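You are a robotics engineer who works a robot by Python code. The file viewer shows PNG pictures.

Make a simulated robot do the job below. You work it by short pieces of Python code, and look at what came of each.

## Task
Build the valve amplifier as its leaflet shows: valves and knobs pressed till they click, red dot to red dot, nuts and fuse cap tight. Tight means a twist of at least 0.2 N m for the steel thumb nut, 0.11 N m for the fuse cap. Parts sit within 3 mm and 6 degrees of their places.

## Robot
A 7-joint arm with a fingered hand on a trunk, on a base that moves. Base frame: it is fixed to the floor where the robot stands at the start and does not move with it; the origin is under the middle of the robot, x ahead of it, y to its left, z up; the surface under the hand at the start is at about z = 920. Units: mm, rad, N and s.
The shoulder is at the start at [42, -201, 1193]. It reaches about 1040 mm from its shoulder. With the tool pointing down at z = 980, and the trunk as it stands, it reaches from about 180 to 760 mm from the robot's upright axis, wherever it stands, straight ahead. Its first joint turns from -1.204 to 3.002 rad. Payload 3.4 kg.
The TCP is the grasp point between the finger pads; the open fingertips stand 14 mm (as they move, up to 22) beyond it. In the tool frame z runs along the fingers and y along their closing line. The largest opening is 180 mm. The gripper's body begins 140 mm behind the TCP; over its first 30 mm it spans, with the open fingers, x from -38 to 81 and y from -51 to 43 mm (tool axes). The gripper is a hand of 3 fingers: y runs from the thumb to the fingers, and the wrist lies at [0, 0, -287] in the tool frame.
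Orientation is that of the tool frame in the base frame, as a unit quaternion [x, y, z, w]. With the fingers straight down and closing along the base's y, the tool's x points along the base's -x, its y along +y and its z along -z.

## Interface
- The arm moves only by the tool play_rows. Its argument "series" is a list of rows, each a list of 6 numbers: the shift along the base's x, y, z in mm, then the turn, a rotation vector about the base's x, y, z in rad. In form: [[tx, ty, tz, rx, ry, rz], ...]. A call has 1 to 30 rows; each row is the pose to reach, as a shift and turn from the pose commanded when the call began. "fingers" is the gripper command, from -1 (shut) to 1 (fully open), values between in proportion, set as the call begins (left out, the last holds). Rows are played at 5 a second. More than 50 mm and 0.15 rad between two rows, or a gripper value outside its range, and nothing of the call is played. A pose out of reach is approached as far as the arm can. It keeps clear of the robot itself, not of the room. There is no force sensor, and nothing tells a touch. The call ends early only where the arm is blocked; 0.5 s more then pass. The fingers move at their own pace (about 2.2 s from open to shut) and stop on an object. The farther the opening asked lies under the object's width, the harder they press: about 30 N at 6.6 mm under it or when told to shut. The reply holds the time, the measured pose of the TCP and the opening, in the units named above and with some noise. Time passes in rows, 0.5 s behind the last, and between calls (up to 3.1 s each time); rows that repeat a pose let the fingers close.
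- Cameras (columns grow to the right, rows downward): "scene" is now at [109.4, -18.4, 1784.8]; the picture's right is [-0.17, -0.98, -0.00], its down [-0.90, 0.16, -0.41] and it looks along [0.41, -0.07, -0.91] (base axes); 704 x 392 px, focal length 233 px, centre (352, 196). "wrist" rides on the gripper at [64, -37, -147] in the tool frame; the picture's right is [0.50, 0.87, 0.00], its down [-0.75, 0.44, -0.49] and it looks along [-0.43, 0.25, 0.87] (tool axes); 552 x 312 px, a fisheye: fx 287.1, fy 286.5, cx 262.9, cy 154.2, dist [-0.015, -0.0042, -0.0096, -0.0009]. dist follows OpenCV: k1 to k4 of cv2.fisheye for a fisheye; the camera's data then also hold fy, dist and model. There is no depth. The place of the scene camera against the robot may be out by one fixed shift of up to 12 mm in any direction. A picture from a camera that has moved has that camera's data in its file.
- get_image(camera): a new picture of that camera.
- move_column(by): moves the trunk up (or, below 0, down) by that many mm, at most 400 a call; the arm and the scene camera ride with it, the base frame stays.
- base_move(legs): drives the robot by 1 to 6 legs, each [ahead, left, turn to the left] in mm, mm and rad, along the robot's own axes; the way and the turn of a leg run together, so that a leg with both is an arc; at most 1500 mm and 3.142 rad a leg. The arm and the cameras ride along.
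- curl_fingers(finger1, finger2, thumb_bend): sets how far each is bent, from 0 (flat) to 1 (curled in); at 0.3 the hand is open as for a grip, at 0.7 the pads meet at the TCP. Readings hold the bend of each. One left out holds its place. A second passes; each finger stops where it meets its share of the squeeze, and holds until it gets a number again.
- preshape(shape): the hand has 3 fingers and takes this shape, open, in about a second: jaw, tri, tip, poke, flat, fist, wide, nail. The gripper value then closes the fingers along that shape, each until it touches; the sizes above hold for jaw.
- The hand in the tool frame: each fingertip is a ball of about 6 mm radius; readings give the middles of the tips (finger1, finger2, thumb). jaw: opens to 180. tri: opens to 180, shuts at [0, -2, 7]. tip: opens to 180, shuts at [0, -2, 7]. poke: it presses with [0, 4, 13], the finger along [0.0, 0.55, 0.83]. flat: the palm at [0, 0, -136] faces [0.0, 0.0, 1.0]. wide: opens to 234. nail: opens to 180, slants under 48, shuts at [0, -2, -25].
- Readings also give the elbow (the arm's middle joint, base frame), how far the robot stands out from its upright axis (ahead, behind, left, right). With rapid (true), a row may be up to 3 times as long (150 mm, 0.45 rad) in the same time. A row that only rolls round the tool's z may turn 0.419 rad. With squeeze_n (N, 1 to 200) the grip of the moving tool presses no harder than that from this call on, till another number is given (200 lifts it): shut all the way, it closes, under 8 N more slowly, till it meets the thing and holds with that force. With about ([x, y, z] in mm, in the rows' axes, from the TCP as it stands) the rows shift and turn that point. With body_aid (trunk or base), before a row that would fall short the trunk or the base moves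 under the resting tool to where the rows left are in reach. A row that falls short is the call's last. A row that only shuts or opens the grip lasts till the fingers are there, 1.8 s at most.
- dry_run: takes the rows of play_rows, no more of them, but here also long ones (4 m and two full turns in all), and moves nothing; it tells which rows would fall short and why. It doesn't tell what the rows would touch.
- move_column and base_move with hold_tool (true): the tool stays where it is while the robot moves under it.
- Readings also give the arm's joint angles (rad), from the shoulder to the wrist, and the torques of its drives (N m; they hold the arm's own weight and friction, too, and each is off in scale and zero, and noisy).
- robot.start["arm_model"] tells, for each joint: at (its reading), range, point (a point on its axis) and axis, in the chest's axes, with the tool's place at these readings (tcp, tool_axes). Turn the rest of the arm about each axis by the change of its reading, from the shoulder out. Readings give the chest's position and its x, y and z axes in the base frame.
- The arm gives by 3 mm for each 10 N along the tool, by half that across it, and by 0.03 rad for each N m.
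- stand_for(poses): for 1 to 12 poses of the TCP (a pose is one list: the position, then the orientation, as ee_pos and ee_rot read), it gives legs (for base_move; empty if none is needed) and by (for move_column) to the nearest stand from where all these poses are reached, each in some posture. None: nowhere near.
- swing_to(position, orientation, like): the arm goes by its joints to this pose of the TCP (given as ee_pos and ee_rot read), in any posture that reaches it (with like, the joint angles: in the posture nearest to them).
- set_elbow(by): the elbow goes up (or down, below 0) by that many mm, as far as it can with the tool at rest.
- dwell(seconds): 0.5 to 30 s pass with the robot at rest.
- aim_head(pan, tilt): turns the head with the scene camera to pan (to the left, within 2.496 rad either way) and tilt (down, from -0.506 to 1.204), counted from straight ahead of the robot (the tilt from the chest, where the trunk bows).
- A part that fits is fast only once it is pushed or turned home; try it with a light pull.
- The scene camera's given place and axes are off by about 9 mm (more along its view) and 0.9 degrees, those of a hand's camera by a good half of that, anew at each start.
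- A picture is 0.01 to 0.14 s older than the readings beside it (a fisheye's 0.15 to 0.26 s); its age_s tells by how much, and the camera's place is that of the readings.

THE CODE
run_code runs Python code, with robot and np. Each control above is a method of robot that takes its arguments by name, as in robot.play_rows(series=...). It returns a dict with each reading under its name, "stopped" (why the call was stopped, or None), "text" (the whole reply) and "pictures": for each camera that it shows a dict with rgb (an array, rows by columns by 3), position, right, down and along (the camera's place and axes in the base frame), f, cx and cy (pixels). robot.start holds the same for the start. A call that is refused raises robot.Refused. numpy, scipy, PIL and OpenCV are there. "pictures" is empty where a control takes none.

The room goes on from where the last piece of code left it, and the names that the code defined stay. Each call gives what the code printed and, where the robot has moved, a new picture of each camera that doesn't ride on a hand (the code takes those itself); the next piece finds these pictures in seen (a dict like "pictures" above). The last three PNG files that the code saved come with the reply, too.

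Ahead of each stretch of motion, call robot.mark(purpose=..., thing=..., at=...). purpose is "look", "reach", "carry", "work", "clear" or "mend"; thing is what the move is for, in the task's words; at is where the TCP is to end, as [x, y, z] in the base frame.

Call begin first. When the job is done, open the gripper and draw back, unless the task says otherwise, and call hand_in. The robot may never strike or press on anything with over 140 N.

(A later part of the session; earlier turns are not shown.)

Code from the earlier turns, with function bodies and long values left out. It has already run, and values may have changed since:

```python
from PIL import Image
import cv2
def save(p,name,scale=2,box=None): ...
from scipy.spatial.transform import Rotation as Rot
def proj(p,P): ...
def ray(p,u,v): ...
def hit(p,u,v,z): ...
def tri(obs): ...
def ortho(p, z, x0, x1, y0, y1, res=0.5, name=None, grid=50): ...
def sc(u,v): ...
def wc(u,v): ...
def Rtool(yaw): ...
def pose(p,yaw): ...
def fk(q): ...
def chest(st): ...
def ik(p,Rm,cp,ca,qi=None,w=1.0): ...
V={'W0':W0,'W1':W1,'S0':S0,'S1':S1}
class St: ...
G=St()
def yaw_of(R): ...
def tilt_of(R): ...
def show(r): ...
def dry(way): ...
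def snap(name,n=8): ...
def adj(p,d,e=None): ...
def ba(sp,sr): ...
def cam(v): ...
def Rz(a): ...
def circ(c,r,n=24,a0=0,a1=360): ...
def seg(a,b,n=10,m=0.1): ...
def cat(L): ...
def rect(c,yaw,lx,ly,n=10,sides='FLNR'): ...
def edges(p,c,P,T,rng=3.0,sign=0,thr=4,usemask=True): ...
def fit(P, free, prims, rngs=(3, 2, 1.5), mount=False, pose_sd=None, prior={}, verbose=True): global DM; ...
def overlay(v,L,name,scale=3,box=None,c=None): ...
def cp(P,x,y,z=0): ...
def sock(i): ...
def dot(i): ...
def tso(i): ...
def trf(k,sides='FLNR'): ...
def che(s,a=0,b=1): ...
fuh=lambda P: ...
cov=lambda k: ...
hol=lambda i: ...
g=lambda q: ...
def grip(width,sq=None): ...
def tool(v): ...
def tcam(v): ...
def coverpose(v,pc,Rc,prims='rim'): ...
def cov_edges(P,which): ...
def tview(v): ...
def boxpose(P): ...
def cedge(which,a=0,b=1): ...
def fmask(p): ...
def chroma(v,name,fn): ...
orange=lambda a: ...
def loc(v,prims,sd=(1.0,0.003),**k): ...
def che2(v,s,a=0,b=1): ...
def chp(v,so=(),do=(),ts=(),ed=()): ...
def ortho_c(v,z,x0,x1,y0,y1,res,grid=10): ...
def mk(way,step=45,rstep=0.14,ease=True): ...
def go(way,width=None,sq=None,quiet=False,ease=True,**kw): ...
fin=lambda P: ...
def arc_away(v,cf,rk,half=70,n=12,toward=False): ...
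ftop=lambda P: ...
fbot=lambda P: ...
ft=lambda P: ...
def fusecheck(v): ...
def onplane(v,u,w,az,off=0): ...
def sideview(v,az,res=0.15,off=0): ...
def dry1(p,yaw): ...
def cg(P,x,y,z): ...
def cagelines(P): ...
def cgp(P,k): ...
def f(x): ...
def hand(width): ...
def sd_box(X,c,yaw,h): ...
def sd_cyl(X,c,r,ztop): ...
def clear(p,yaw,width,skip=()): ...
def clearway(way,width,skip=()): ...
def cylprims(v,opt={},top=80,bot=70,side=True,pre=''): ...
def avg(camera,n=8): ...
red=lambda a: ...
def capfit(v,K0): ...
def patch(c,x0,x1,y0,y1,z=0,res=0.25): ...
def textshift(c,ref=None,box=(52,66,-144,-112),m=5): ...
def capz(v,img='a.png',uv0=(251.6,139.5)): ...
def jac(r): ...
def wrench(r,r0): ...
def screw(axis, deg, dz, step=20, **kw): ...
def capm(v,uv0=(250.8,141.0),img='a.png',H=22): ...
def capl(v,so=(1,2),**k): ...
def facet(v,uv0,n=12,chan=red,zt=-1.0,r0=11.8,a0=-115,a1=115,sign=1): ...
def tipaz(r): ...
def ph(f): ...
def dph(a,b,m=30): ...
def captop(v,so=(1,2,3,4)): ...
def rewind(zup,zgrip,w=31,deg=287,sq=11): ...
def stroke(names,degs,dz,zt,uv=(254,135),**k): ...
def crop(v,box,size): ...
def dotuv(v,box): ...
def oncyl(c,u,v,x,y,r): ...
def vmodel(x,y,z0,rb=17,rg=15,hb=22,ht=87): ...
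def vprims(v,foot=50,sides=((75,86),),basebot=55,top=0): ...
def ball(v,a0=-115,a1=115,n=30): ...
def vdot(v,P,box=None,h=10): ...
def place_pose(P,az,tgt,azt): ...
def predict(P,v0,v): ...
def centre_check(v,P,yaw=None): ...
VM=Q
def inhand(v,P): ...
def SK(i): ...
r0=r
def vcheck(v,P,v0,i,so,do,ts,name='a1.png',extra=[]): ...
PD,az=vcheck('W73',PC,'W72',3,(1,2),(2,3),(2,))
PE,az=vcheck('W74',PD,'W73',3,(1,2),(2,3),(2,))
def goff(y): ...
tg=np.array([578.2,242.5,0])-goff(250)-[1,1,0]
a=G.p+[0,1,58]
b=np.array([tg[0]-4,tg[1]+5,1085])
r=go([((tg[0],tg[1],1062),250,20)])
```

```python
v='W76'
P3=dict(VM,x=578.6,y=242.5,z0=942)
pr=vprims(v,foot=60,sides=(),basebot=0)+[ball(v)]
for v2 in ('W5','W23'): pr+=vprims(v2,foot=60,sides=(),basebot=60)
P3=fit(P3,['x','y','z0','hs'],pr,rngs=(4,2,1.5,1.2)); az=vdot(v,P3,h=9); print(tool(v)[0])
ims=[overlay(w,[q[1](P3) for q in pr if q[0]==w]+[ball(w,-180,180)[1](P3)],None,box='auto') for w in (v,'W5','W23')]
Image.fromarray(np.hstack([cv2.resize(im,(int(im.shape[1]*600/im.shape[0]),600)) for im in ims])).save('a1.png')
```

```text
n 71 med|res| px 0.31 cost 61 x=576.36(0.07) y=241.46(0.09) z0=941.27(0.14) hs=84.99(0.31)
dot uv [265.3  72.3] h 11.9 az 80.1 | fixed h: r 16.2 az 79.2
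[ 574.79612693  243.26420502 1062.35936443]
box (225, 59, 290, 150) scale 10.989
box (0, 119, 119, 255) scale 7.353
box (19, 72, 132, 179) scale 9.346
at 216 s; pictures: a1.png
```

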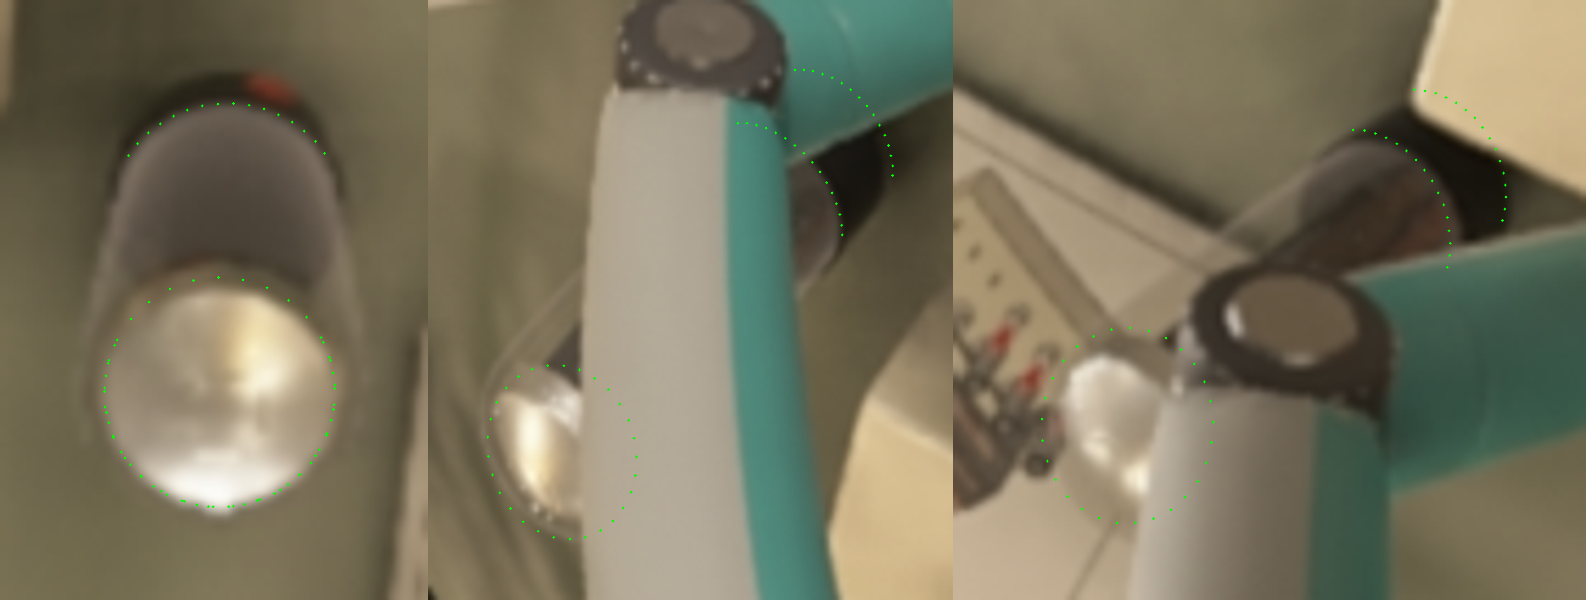

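```python
def centre_check(v,P):
    snap(v); pr=vprims(v,foot=60,sides=(),basebot=0)+[ball(v)]
    Q=fit(dict(P,tx=0,ty=0),['x','y','hs'],pr,rngs=(4,2,1.5,1.2)); az=vdot(v,Q,h=9); T,R=tool(v); y=yaw_of(R)
    d=np.array([Q['x'],Q['y'],0])-T*[1,1,0]-Rot.from_euler('z',y-5,degrees=True).apply([0.5,2.6,0]); print('shift needed',d.round(2))
    overlay(v,[q[1](Q) for q in pr],'a1.png',6,(190,60,330,200)); return Q,az,d
r=go([((574.2,242.7,1007.5),250,22)],width=50)
P3,az,d=centre_check('W77',P3)
```

```text
t 217.9 pos [573.3, 243.7, 1007.5] err [-0.9  1.   0. ] yaw -110.1 tilt [-0.2   0.28] w 49.3 bend [0.59, 0.59, 0.59] q [ 1.61  0.92 -1.44  1.59 -1.56  1.71 -2.06] elb [333.0, -12.9, 1245.9]  
n 45 med|res| px 0.33 cost 43 x=577.32(0.07) y=240.01(0.08) hs=84.01(0.18)
dot uv [269.   87.5] h 9.7 az 80.2 | fixed h: r 16.6 az 79.9
shift needed [1.89 0.14 0.  ]
at 218 s; pictures: scene, a1.png
```

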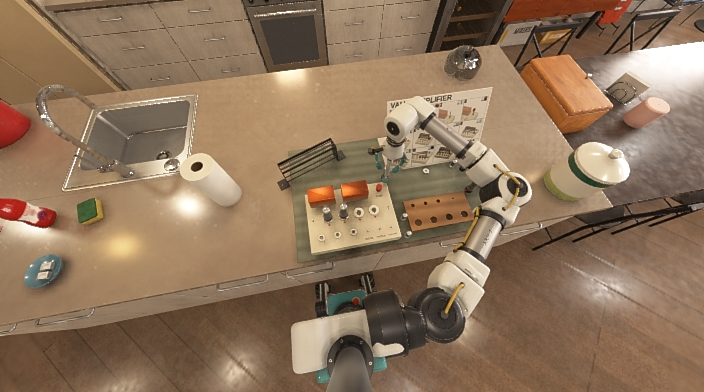

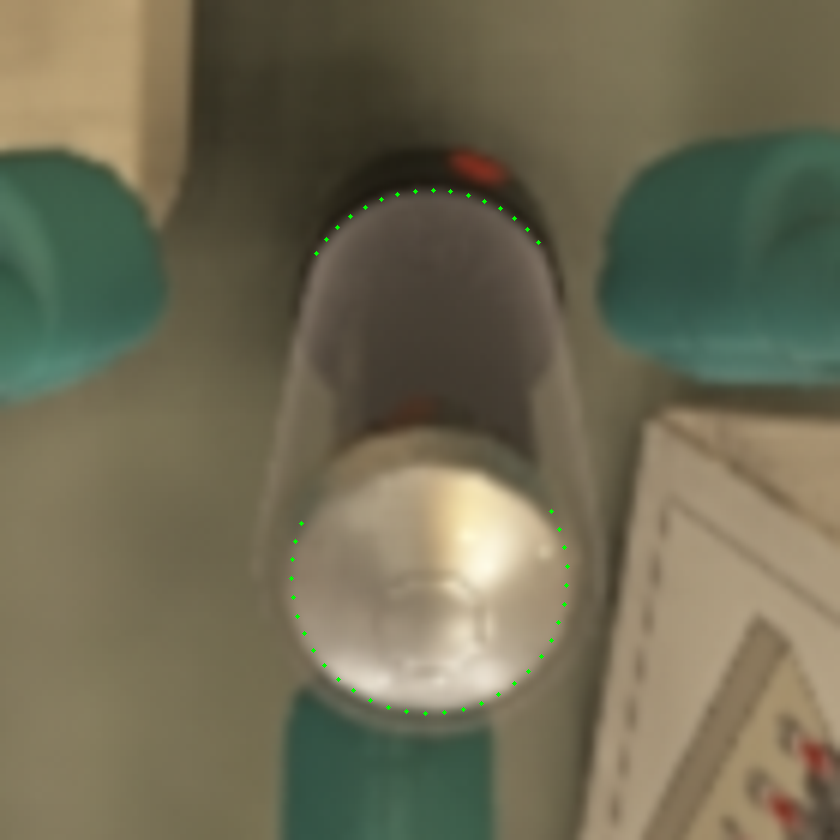

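```python
r=go([(G.p+[1.6,0.1,0],G.R)],width=40,ease=False,quiet=True)
r=grip(15,23); print(r['fingertips'])
PB,az=inhand('W78',dict(VM,x=P3['x'],y=P3['y'],z0=941.5))
```

```text
t 219.7 pos [575.9, 243.6, 1007.3] err [ 0.1  0.8 -0.2] yaw -110.1 tilt [-0.2   0.28] w 30.8 bend [0.65, 0.65, 0.63] q [ 1.61  0.92 -1.44  1.58 -1.57  1.71 -2.06] elb [332.3, -11.5, 1248.3]  
[[15.8, 9.1, 6.2], [-16.1, 10.3, 5.2], [-0.5, -17.0, 4.5]]
n 62 med|res| px 0.24 cost 45 x=574.30(0.14) y=243.46(0.08) tx=1.12(0.19) ty=-1.20(0.16)
dot uv [261.8  85.2] h 10.4 az 83.5 | fixed h: r 16.3 az 83.0
at 220 s; pictures: scene, a1.png
```

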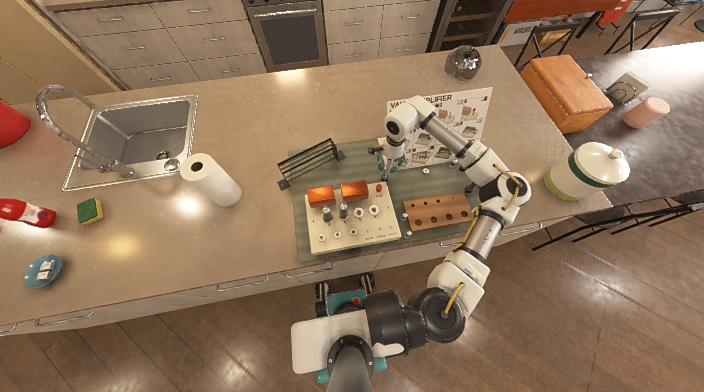

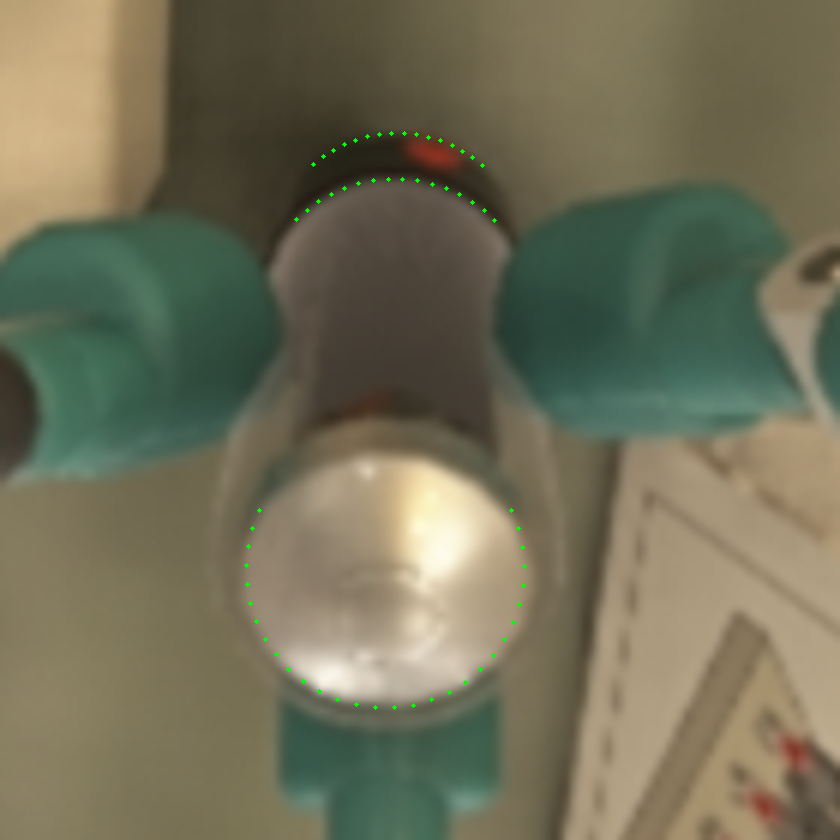

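```python
p,R=place_pose(PB,az,SK(2)+[0,0,20],185); p=p-[1.2,1.0,0.4]; print(p,yaw_of(R),tilt_of(R))
robot.mark(purpose='carry',thing='big valve',at=[float(v) for v in p-[0,0,20]])
y1=yaw_of(R)
r=go([(G.p+[0,0,12],G.R,12),(G.p+[0,0,60],G.R,48),((560,245,1110),233,45,0.149),((485,290,1128),131,45,0.149),((422,352,1115),21,45,0.149)],ease=False)
r=go([((p[0],p[1],1092),R,30),(p,R,12)]); r0=r
PC,az=vcheck('W79',PB,'W78',2,(1,),(1,2,3),(1,2))
```

```text
[ 412.16131426  376.94078772 1075.9836376 ] -8.028097863339383 [0.54 0.77]
t 226.0 pos [420.6, 354.0, 1114.3] err [-1.4  2.  -0.7] yaw 21.2 tilt [ 0.13 -0.09] w 30.8 bend [0.65, 0.65, 0.63] q [ 2.04  0.83 -1.68  1.98 -1.22  1.66  2.43] elb [331.4, 15.9, 1364.5]  
t 228.0 pos [412.2, 380.7, 1077.3] err [0.  3.8 1.3] yaw -7.9 tilt [0.18 0.91] w 30.8 bend [0.65, 0.65, 0.63] q [ 2.05  0.78 -1.76  2.03 -1.24  1.53  3.  ] elb [339.8, 28.0, 1365.3]  
pred [-1.44  2.67 20.57 -0.07 -1.13]
fit  [-1.44  2.42 20.57  0.41 -0.89]
dot uv [261.6  85. ] h 9.7 az 185.3 | fixed h: r 16.6 az 185.1
at 228 s; pictures: scene, a1.png
```

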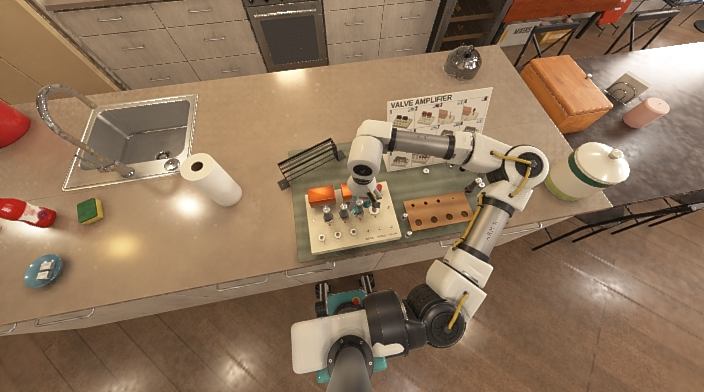

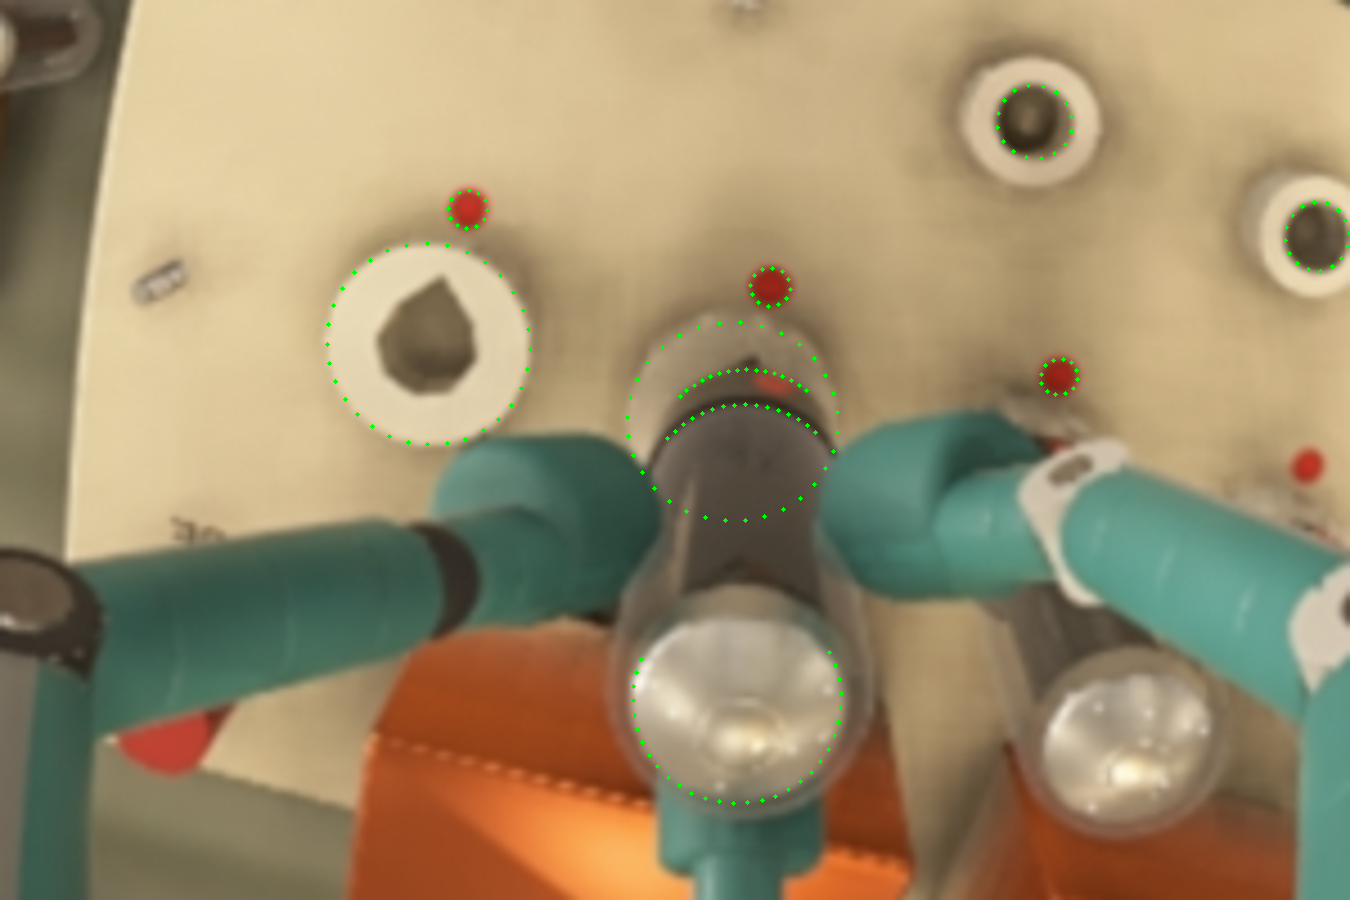

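```python
p=G.p+[1.0,-1.7,-6.5]
r=go([(p,G.R,5)]); 
PD,az=vcheck('W80',PC,'W79',2,(1,),(1,2,3),(1,2))
```

```text
t 229.3 pos [413.8, 376.7, 1068.8] err [ 0.6  1.5 -0.7] yaw -8.0 tilt [0.5  0.54] w 30.0 bend [0.65, 0.65, 0.63] q [ 2.04  0.78 -1.77  2.04 -1.26  1.53  3.  ] elb [340.7, 29.2, 1363.0]  
pred [ 1.63  0.37 12.73 -0.4  -0.3 ]
fit  [ 1.5   1.45 12.73 -0.59 -3.07]
dot uv [262.4  85. ] h 9.0 az 186.2 | fixed h: r 16.8 az 186.2
at 229 s; pictures: scene, a1.png
```

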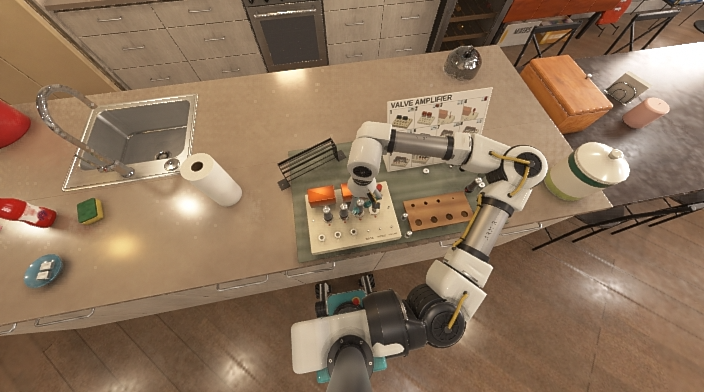

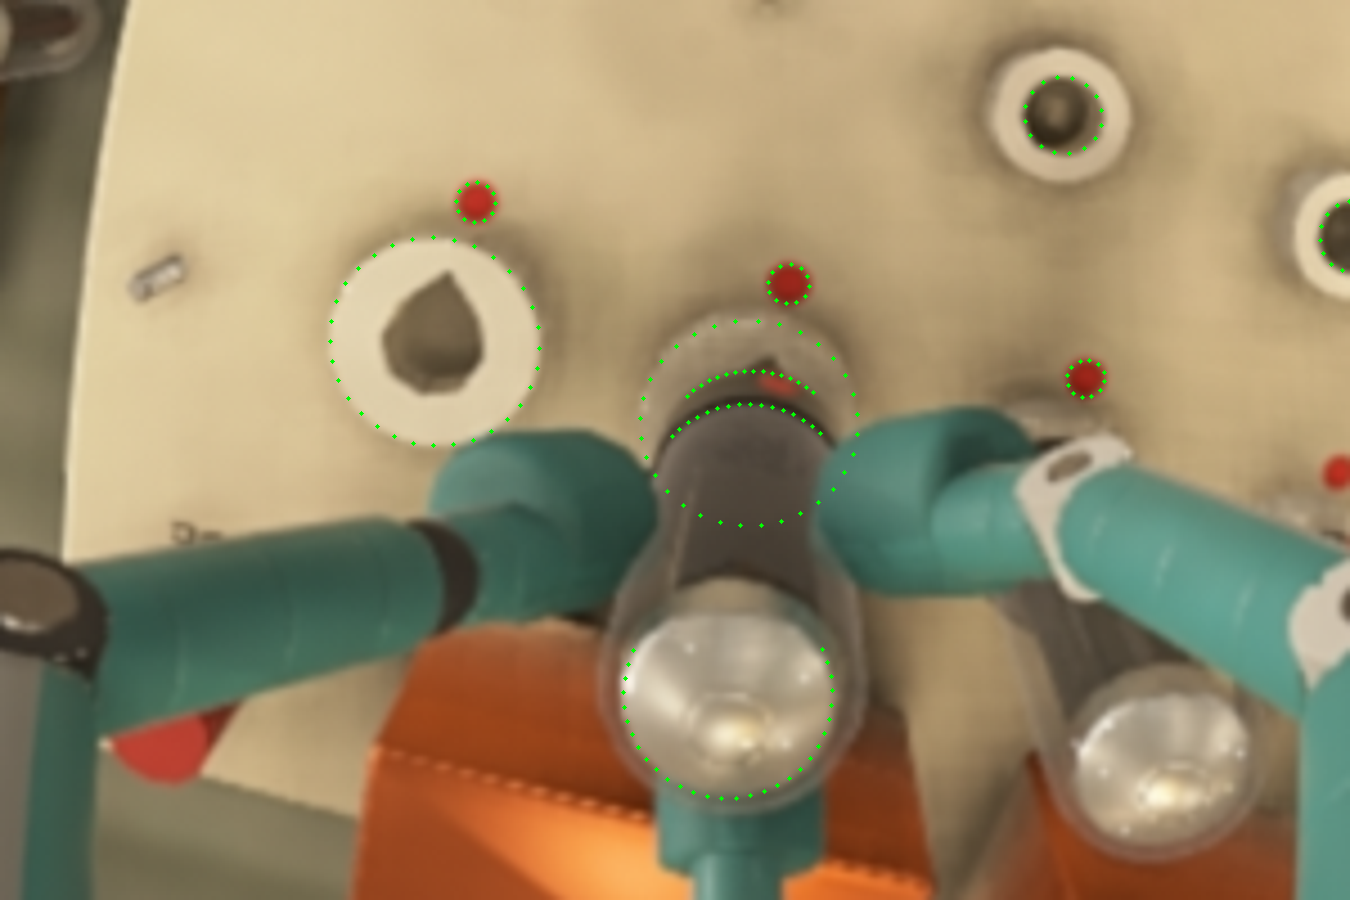

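```python
p,R=place_pose(PD,185.3,SK(2)+[0.3,0.2,16],185.3)
r=go([(G.p+[0,0,2.5],G.R),(p,R,5)]); 
PE,az=vcheck('W81',PD,'W80',2,(1,),(1,2,3),(1,2))
```

```text
t 230.6 pos [414.0, 378.4, 1075.0] err [1.6 2.4 2.2] yaw -8.0 tilt [ 0.15 -1.16] w 30.0 bend [0.65, 0.65, 0.63] q [ 2.05  0.76 -1.77  2.02 -1.25  1.55  3.  ] elb [347.6, 37.9, 1366.9]  
pred [-0.19  0.43 17.31  0.18  0.04]
fit  [-0.14  0.42 17.31  0.18  0.08]
dot uv [262.4  85. ] h 9.0 az 186.3 | fixed h: r 16.8 az 186.3
at 231 s; pictures: scene, a1.png
```

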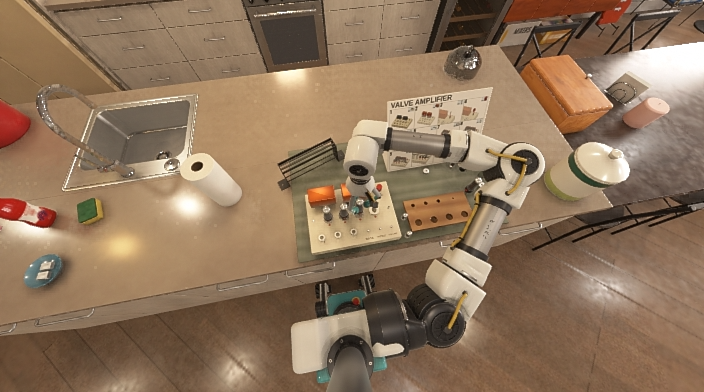

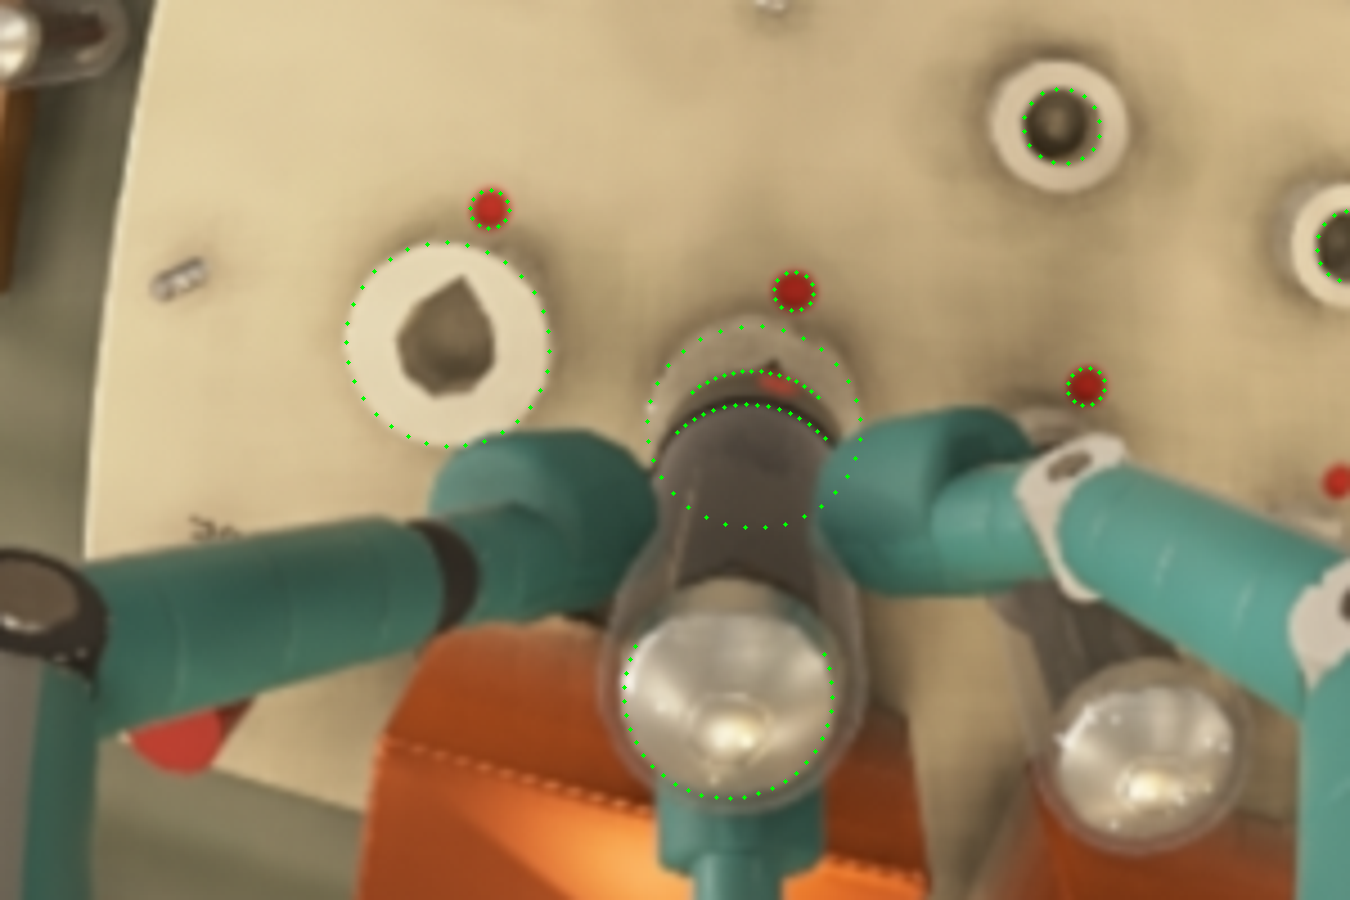

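```python
r0=G.r
r=go([(G.p+[0.1,-0.2,-12],G.R,3)]); print(wrench(r,r0),r['fingertips'])
PF,az=vcheck('W82',PE,'W81',2,(1,),(1,2,3),(1,2))
```

```text
t 232.0 pos [413.2, 378.0, 1062.7] err [0.7 2.2 1.9] yaw -7.9 tilt [ 0.16 -1.04] w 30.3 bend [0.65, 0.65, 0.63] q [ 2.03  0.76 -1.78  2.03 -1.27  1.54  3.01] elb [348.0, 36.5, 1359.6]  
(array([-0.2,  1.5,  6.4]), array([ 0.59,  0.14, -0.24])) [[16.0, 8.8, 6.1], [-15.5, 8.4, 6.7], [0.1, -18.0, 5.9]]
pred [-0.05  0.79  7.65  0.19 -0.1 ]
fit  [-0.2   0.23  7.65  1.12  0.78]
dot uv [262.3  85. ] h 9.5 az 184.9 | fixed h: r 16.7 az 184.8
at 232 s; pictures: scene, a1.png
```

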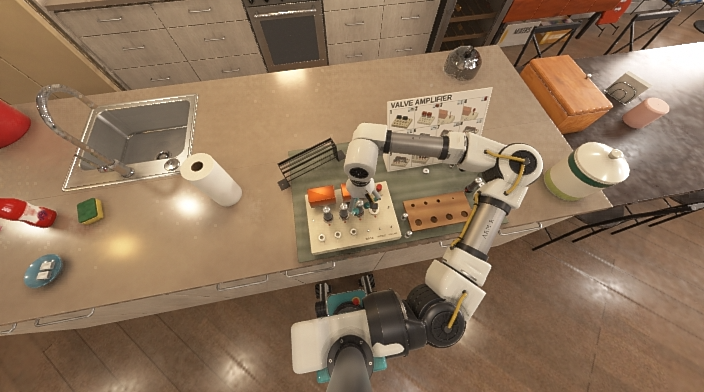

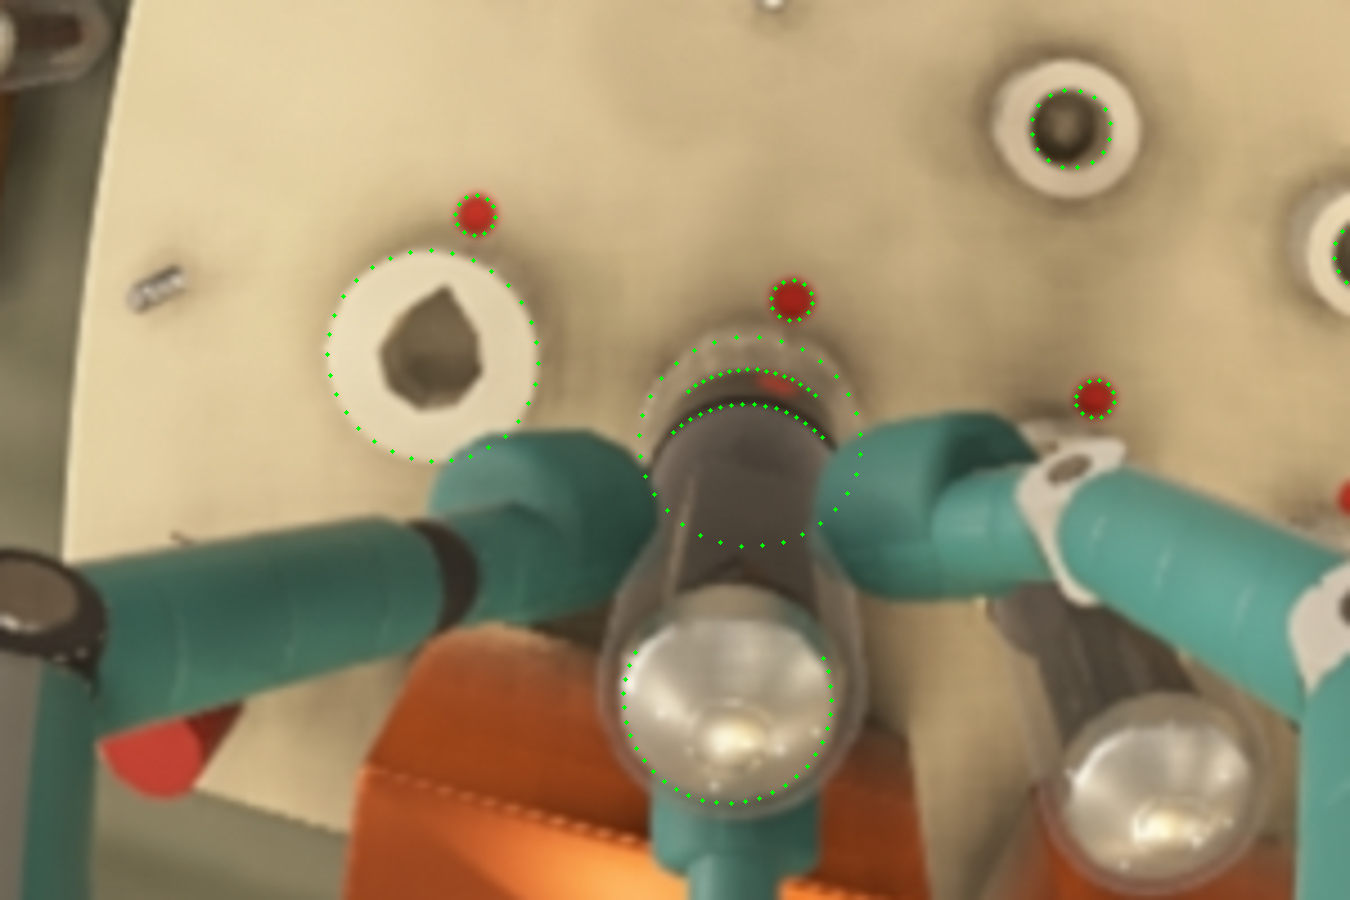

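```python
robot.mark(purpose='work',thing='big valve',at=[float(v) for v in G.p-[0,0,14.5]])
r=go([(G.p+[0,-0.3,-15],G.R,3)]); print(wrench(r,r0),r['fingertips'])
PG,az=vcheck('W83',PF,'W82',2,(1,),(1,2,3),(1,2))
```

```text
t 233.7 pos [412.7, 376.7, 1054.2] err [0.2 1.2 8.4] yaw -8.0 tilt [ 0.38 -1.06] w 31.5 bend [0.65, 0.65, 0.63] q [ 2.02  0.76 -1.78  2.04 -1.29  1.53  3.01] elb [348.4, 36.4, 1353.2]  
(array([ 0.4,  2.1, 19.6]), array([ 0.43, -0.4 , -0.17])) [[15.4, 9.0, 4.2], [-16.2, 7.9, 6.3], [0.2, -18.8, 4.8]]
pred [-0.13 -0.31 -1.03  0.72  0.76]
fit  [-0.11  0.17 -1.03  1.78 -0.16]
dot uv [262.7  85.4] h 9.8 az 185.2 | fixed h: r 16.6 az 185.0
at 234 s; pictures: scene, a1.png
```

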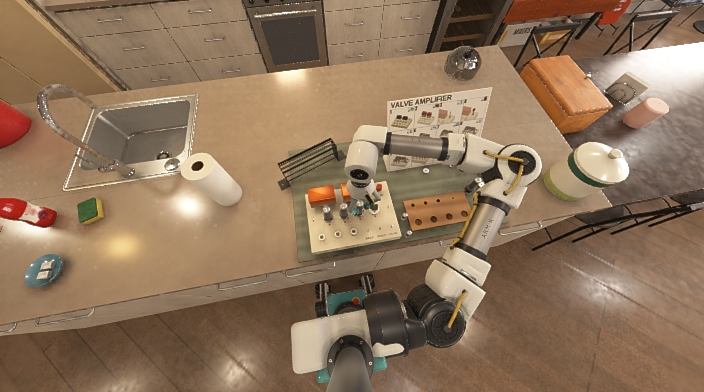

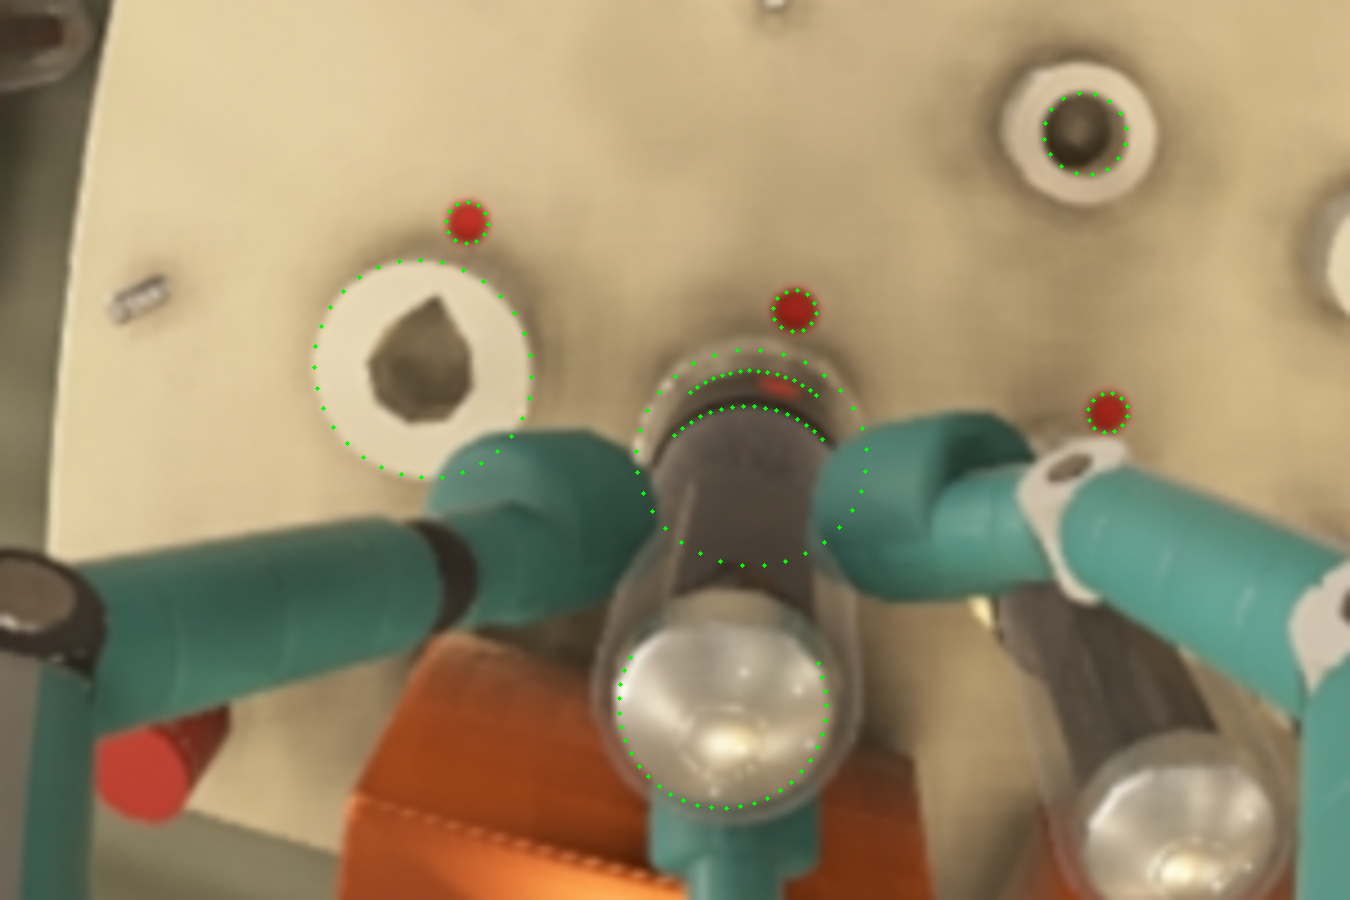

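```python
r=go([(G.p+[0,0,12],G.R,4)]); print(wrench(r,r0),r['fingertips'])
PH,az=vcheck('W84',PG,'W83',2,(1,),(1,2,3),(1,2))
# where the last big valve and its dot are
P4=dict(VM,x=487.5,y=-105.8,z0=941.5)
pr=vprims('W60',foot=70,sides=(),basebot=70)+vprims('W76',foot=0,sides=(),basebot=70)+[ball('W60')]
ims=[overlay(w,[circ([P4['x'],P4['y'],941.5],16.3,20),circ([P4['x'],P4['y'],961],16,20),ball(w,-180,180)[1](P4)],None,box='auto') for w in ('W60','W76','W69')]
Image.fromarray(np.hstack([cv2.resize(im,(int(im.shape[1]*600/im.shape[0]),600)) for im in ims])).save('a2.png')
```

```text
t 234.8 pos [414.5, 377.0, 1056.1] err [ 2.   1.5 -1.7] yaw -8.0 tilt [ 0.16 -1.04] w 30.6 bend [0.65, 0.65, 0.63] q [ 2.02  0.76 -1.78  2.04 -1.28  1.53  3.01] elb [348.0, 35.0, 1359.3]  
(array([-0.6,  1. ,  0.1]), array([ 0.72,  0.58, -0.11])) [[16.1, 9.3, 6.2], [-16.0, 9.0, 6.1], [0.2, -18.8, 4.8]]
pred [-0.36 -0.22  0.25  2.27 -0.01]
fit  [-0.29  0.11  0.25  1.18 -0.04]
dot uv [262.9  85.3] h 9.5 az 185.7 | fixed h: r 16.7 az 185.6
box (105, 107, 191, 207) scale 10.000
box (141, 264, 198, 312) scale 14.000
box (45, 88, 139, 182) scale 10.638
at 235 s; pictures: scene, a1.png, a2.png
```

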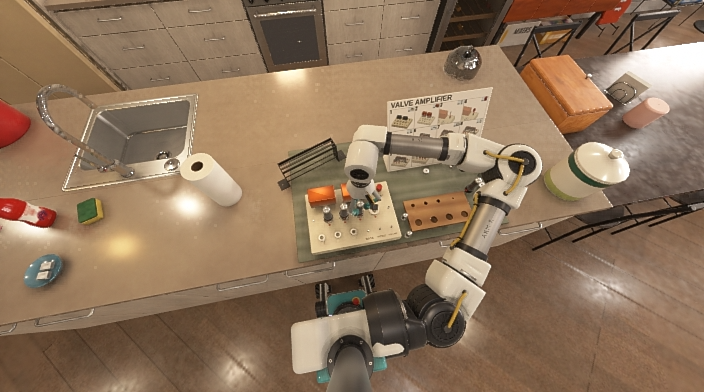

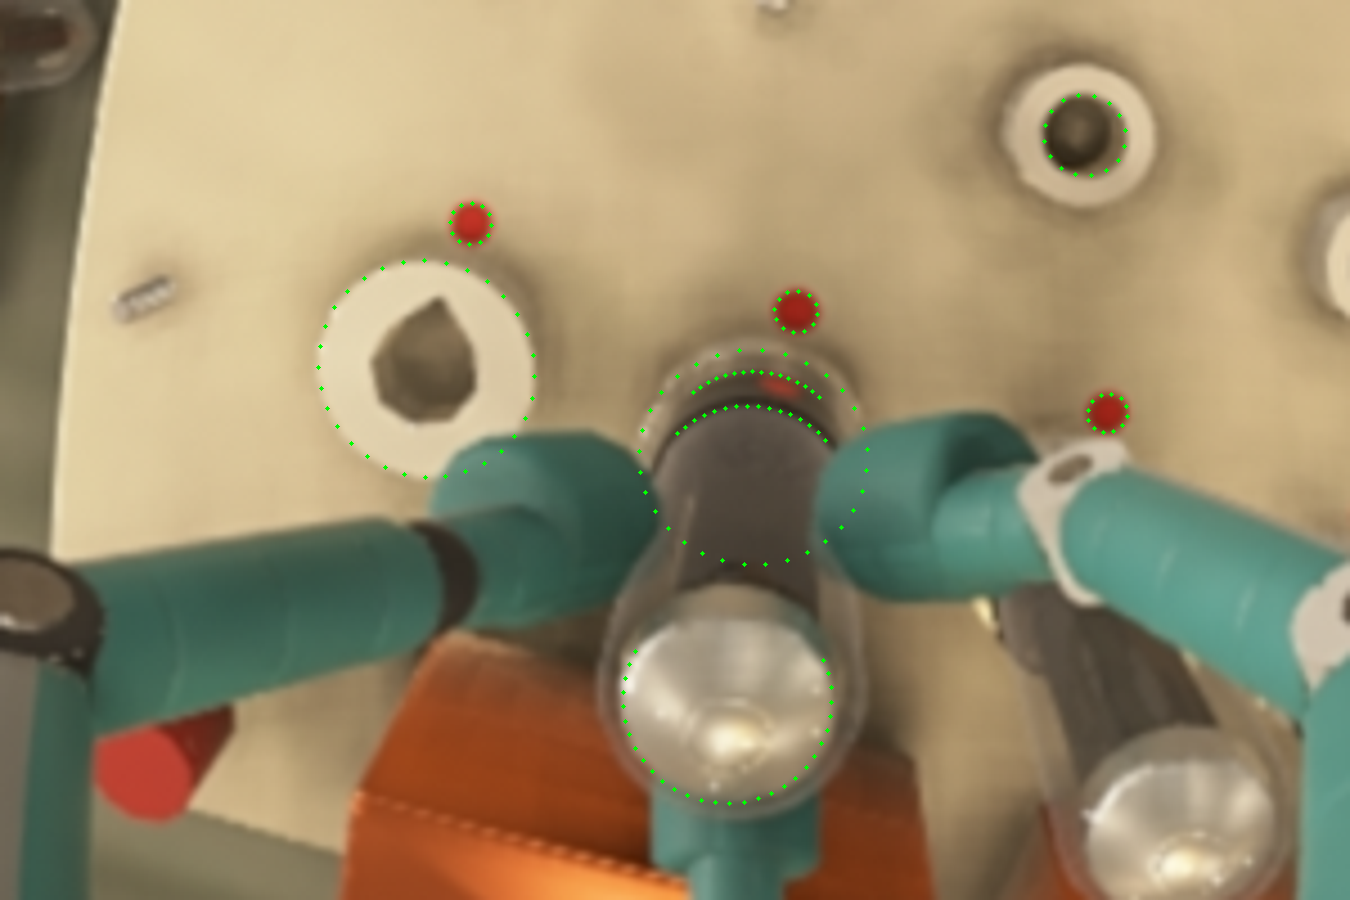

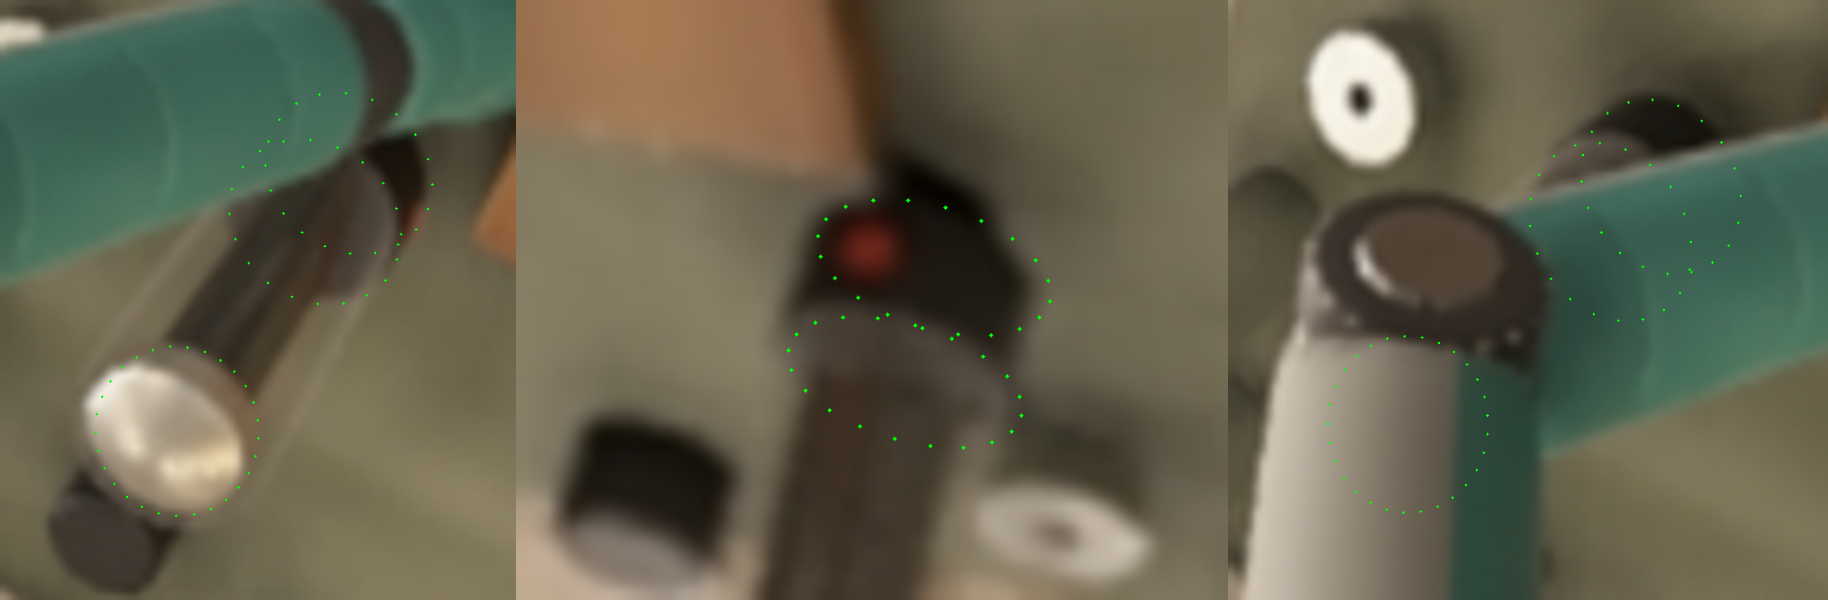

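```python
tg=np.array([488,-106.5,0])-Rot.from_euler('z',-75,degrees=True).apply([0.5,2.0,0])-[0.7,1,0]
way=[(G.p+[0,0,58],G.R,30),((432,270,1112),-8),((470,20,1092),-45),((tg[0],tg[1]+15,1072),-68),((tg[0],tg[1],1062),-70,20)]
dry(way)
```

```text
18 every row is in reach
fingertips at the last pose, as now bent (base frame): [[489.0, -88.0, 1056.0], [500.0, -118.0, 1056.0], [469.0, -113.0, 1057.0]]
at 235 s; pictures: scene
```

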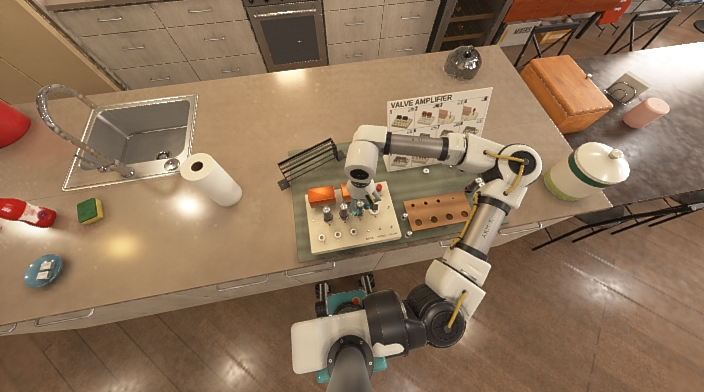

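```python
robot.mark(purpose='clear',thing='big valve',at=[float(G.p[0]),float(G.p[1]),1115])
r=go([(G.p+[0,0,-2],G.R)],width=52,ease=False,quiet=True); print(r['width'])
if r['width']<42: r=grip(52)
robot.mark(purpose='reach',thing='big valve',at=[float(tg[0]),float(tg[1]),1007])
r=go(way,width=54)
snap('W85'); save(V['W85'],'a2.png',2.5)
v='W85'; pr=vprims(v,foot=60,sides=(),basebot=0)+[ball(v)]
P4=fit(dict(VM,x=488,y=-106.5,z0=941.5),['x','y','hs'],pr,rngs=(5,3,1.5,1.2)); az=vdot(v,P4,h=9); print(tool(v)[0])
overlay(v,[q[1](P4) for q in pr],'a1.png',box='auto')
```

```text
37.7
t 236.2 pos [414.2, 376.1, 1054.8] err [ 1.7  0.6 -1. ] yaw -7.9 tilt [ 0.16 -1.04] w 51.2 bend [0.59, 0.59, 0.58] q [ 2.02  0.76 -1.78  2.04 -1.28  1.53  3.02] elb [350.6, 34.2, 1357.3]  
t 240.2 pos [487.7, -106.8, 1060.7] err [ 2.5  0.7 -1.3] yaw -69.9 tilt [-0.25  0.04] w 53.7 bend [0.58, 0.58, 0.58] q [ 2.    1.5  -1.71  1.4  -1.59  1.83  2.75] elb [139.3, -116.9, 1268.6]  
n 46 med|res| px 0.22 cost 17 x=486.85(0.08) y=-106.18(0.08) hs=84.49(0.27)
dot uv [270.2  73.6] h 12.0 az 106.1 | fixed h: r 16.3 az 104.5
[ 484.82881924 -106.92225295 1060.43475839]
box (226, 58, 291, 150) scale 10.870
at 240 s; pictures: scene, a2.png, a1.png
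```

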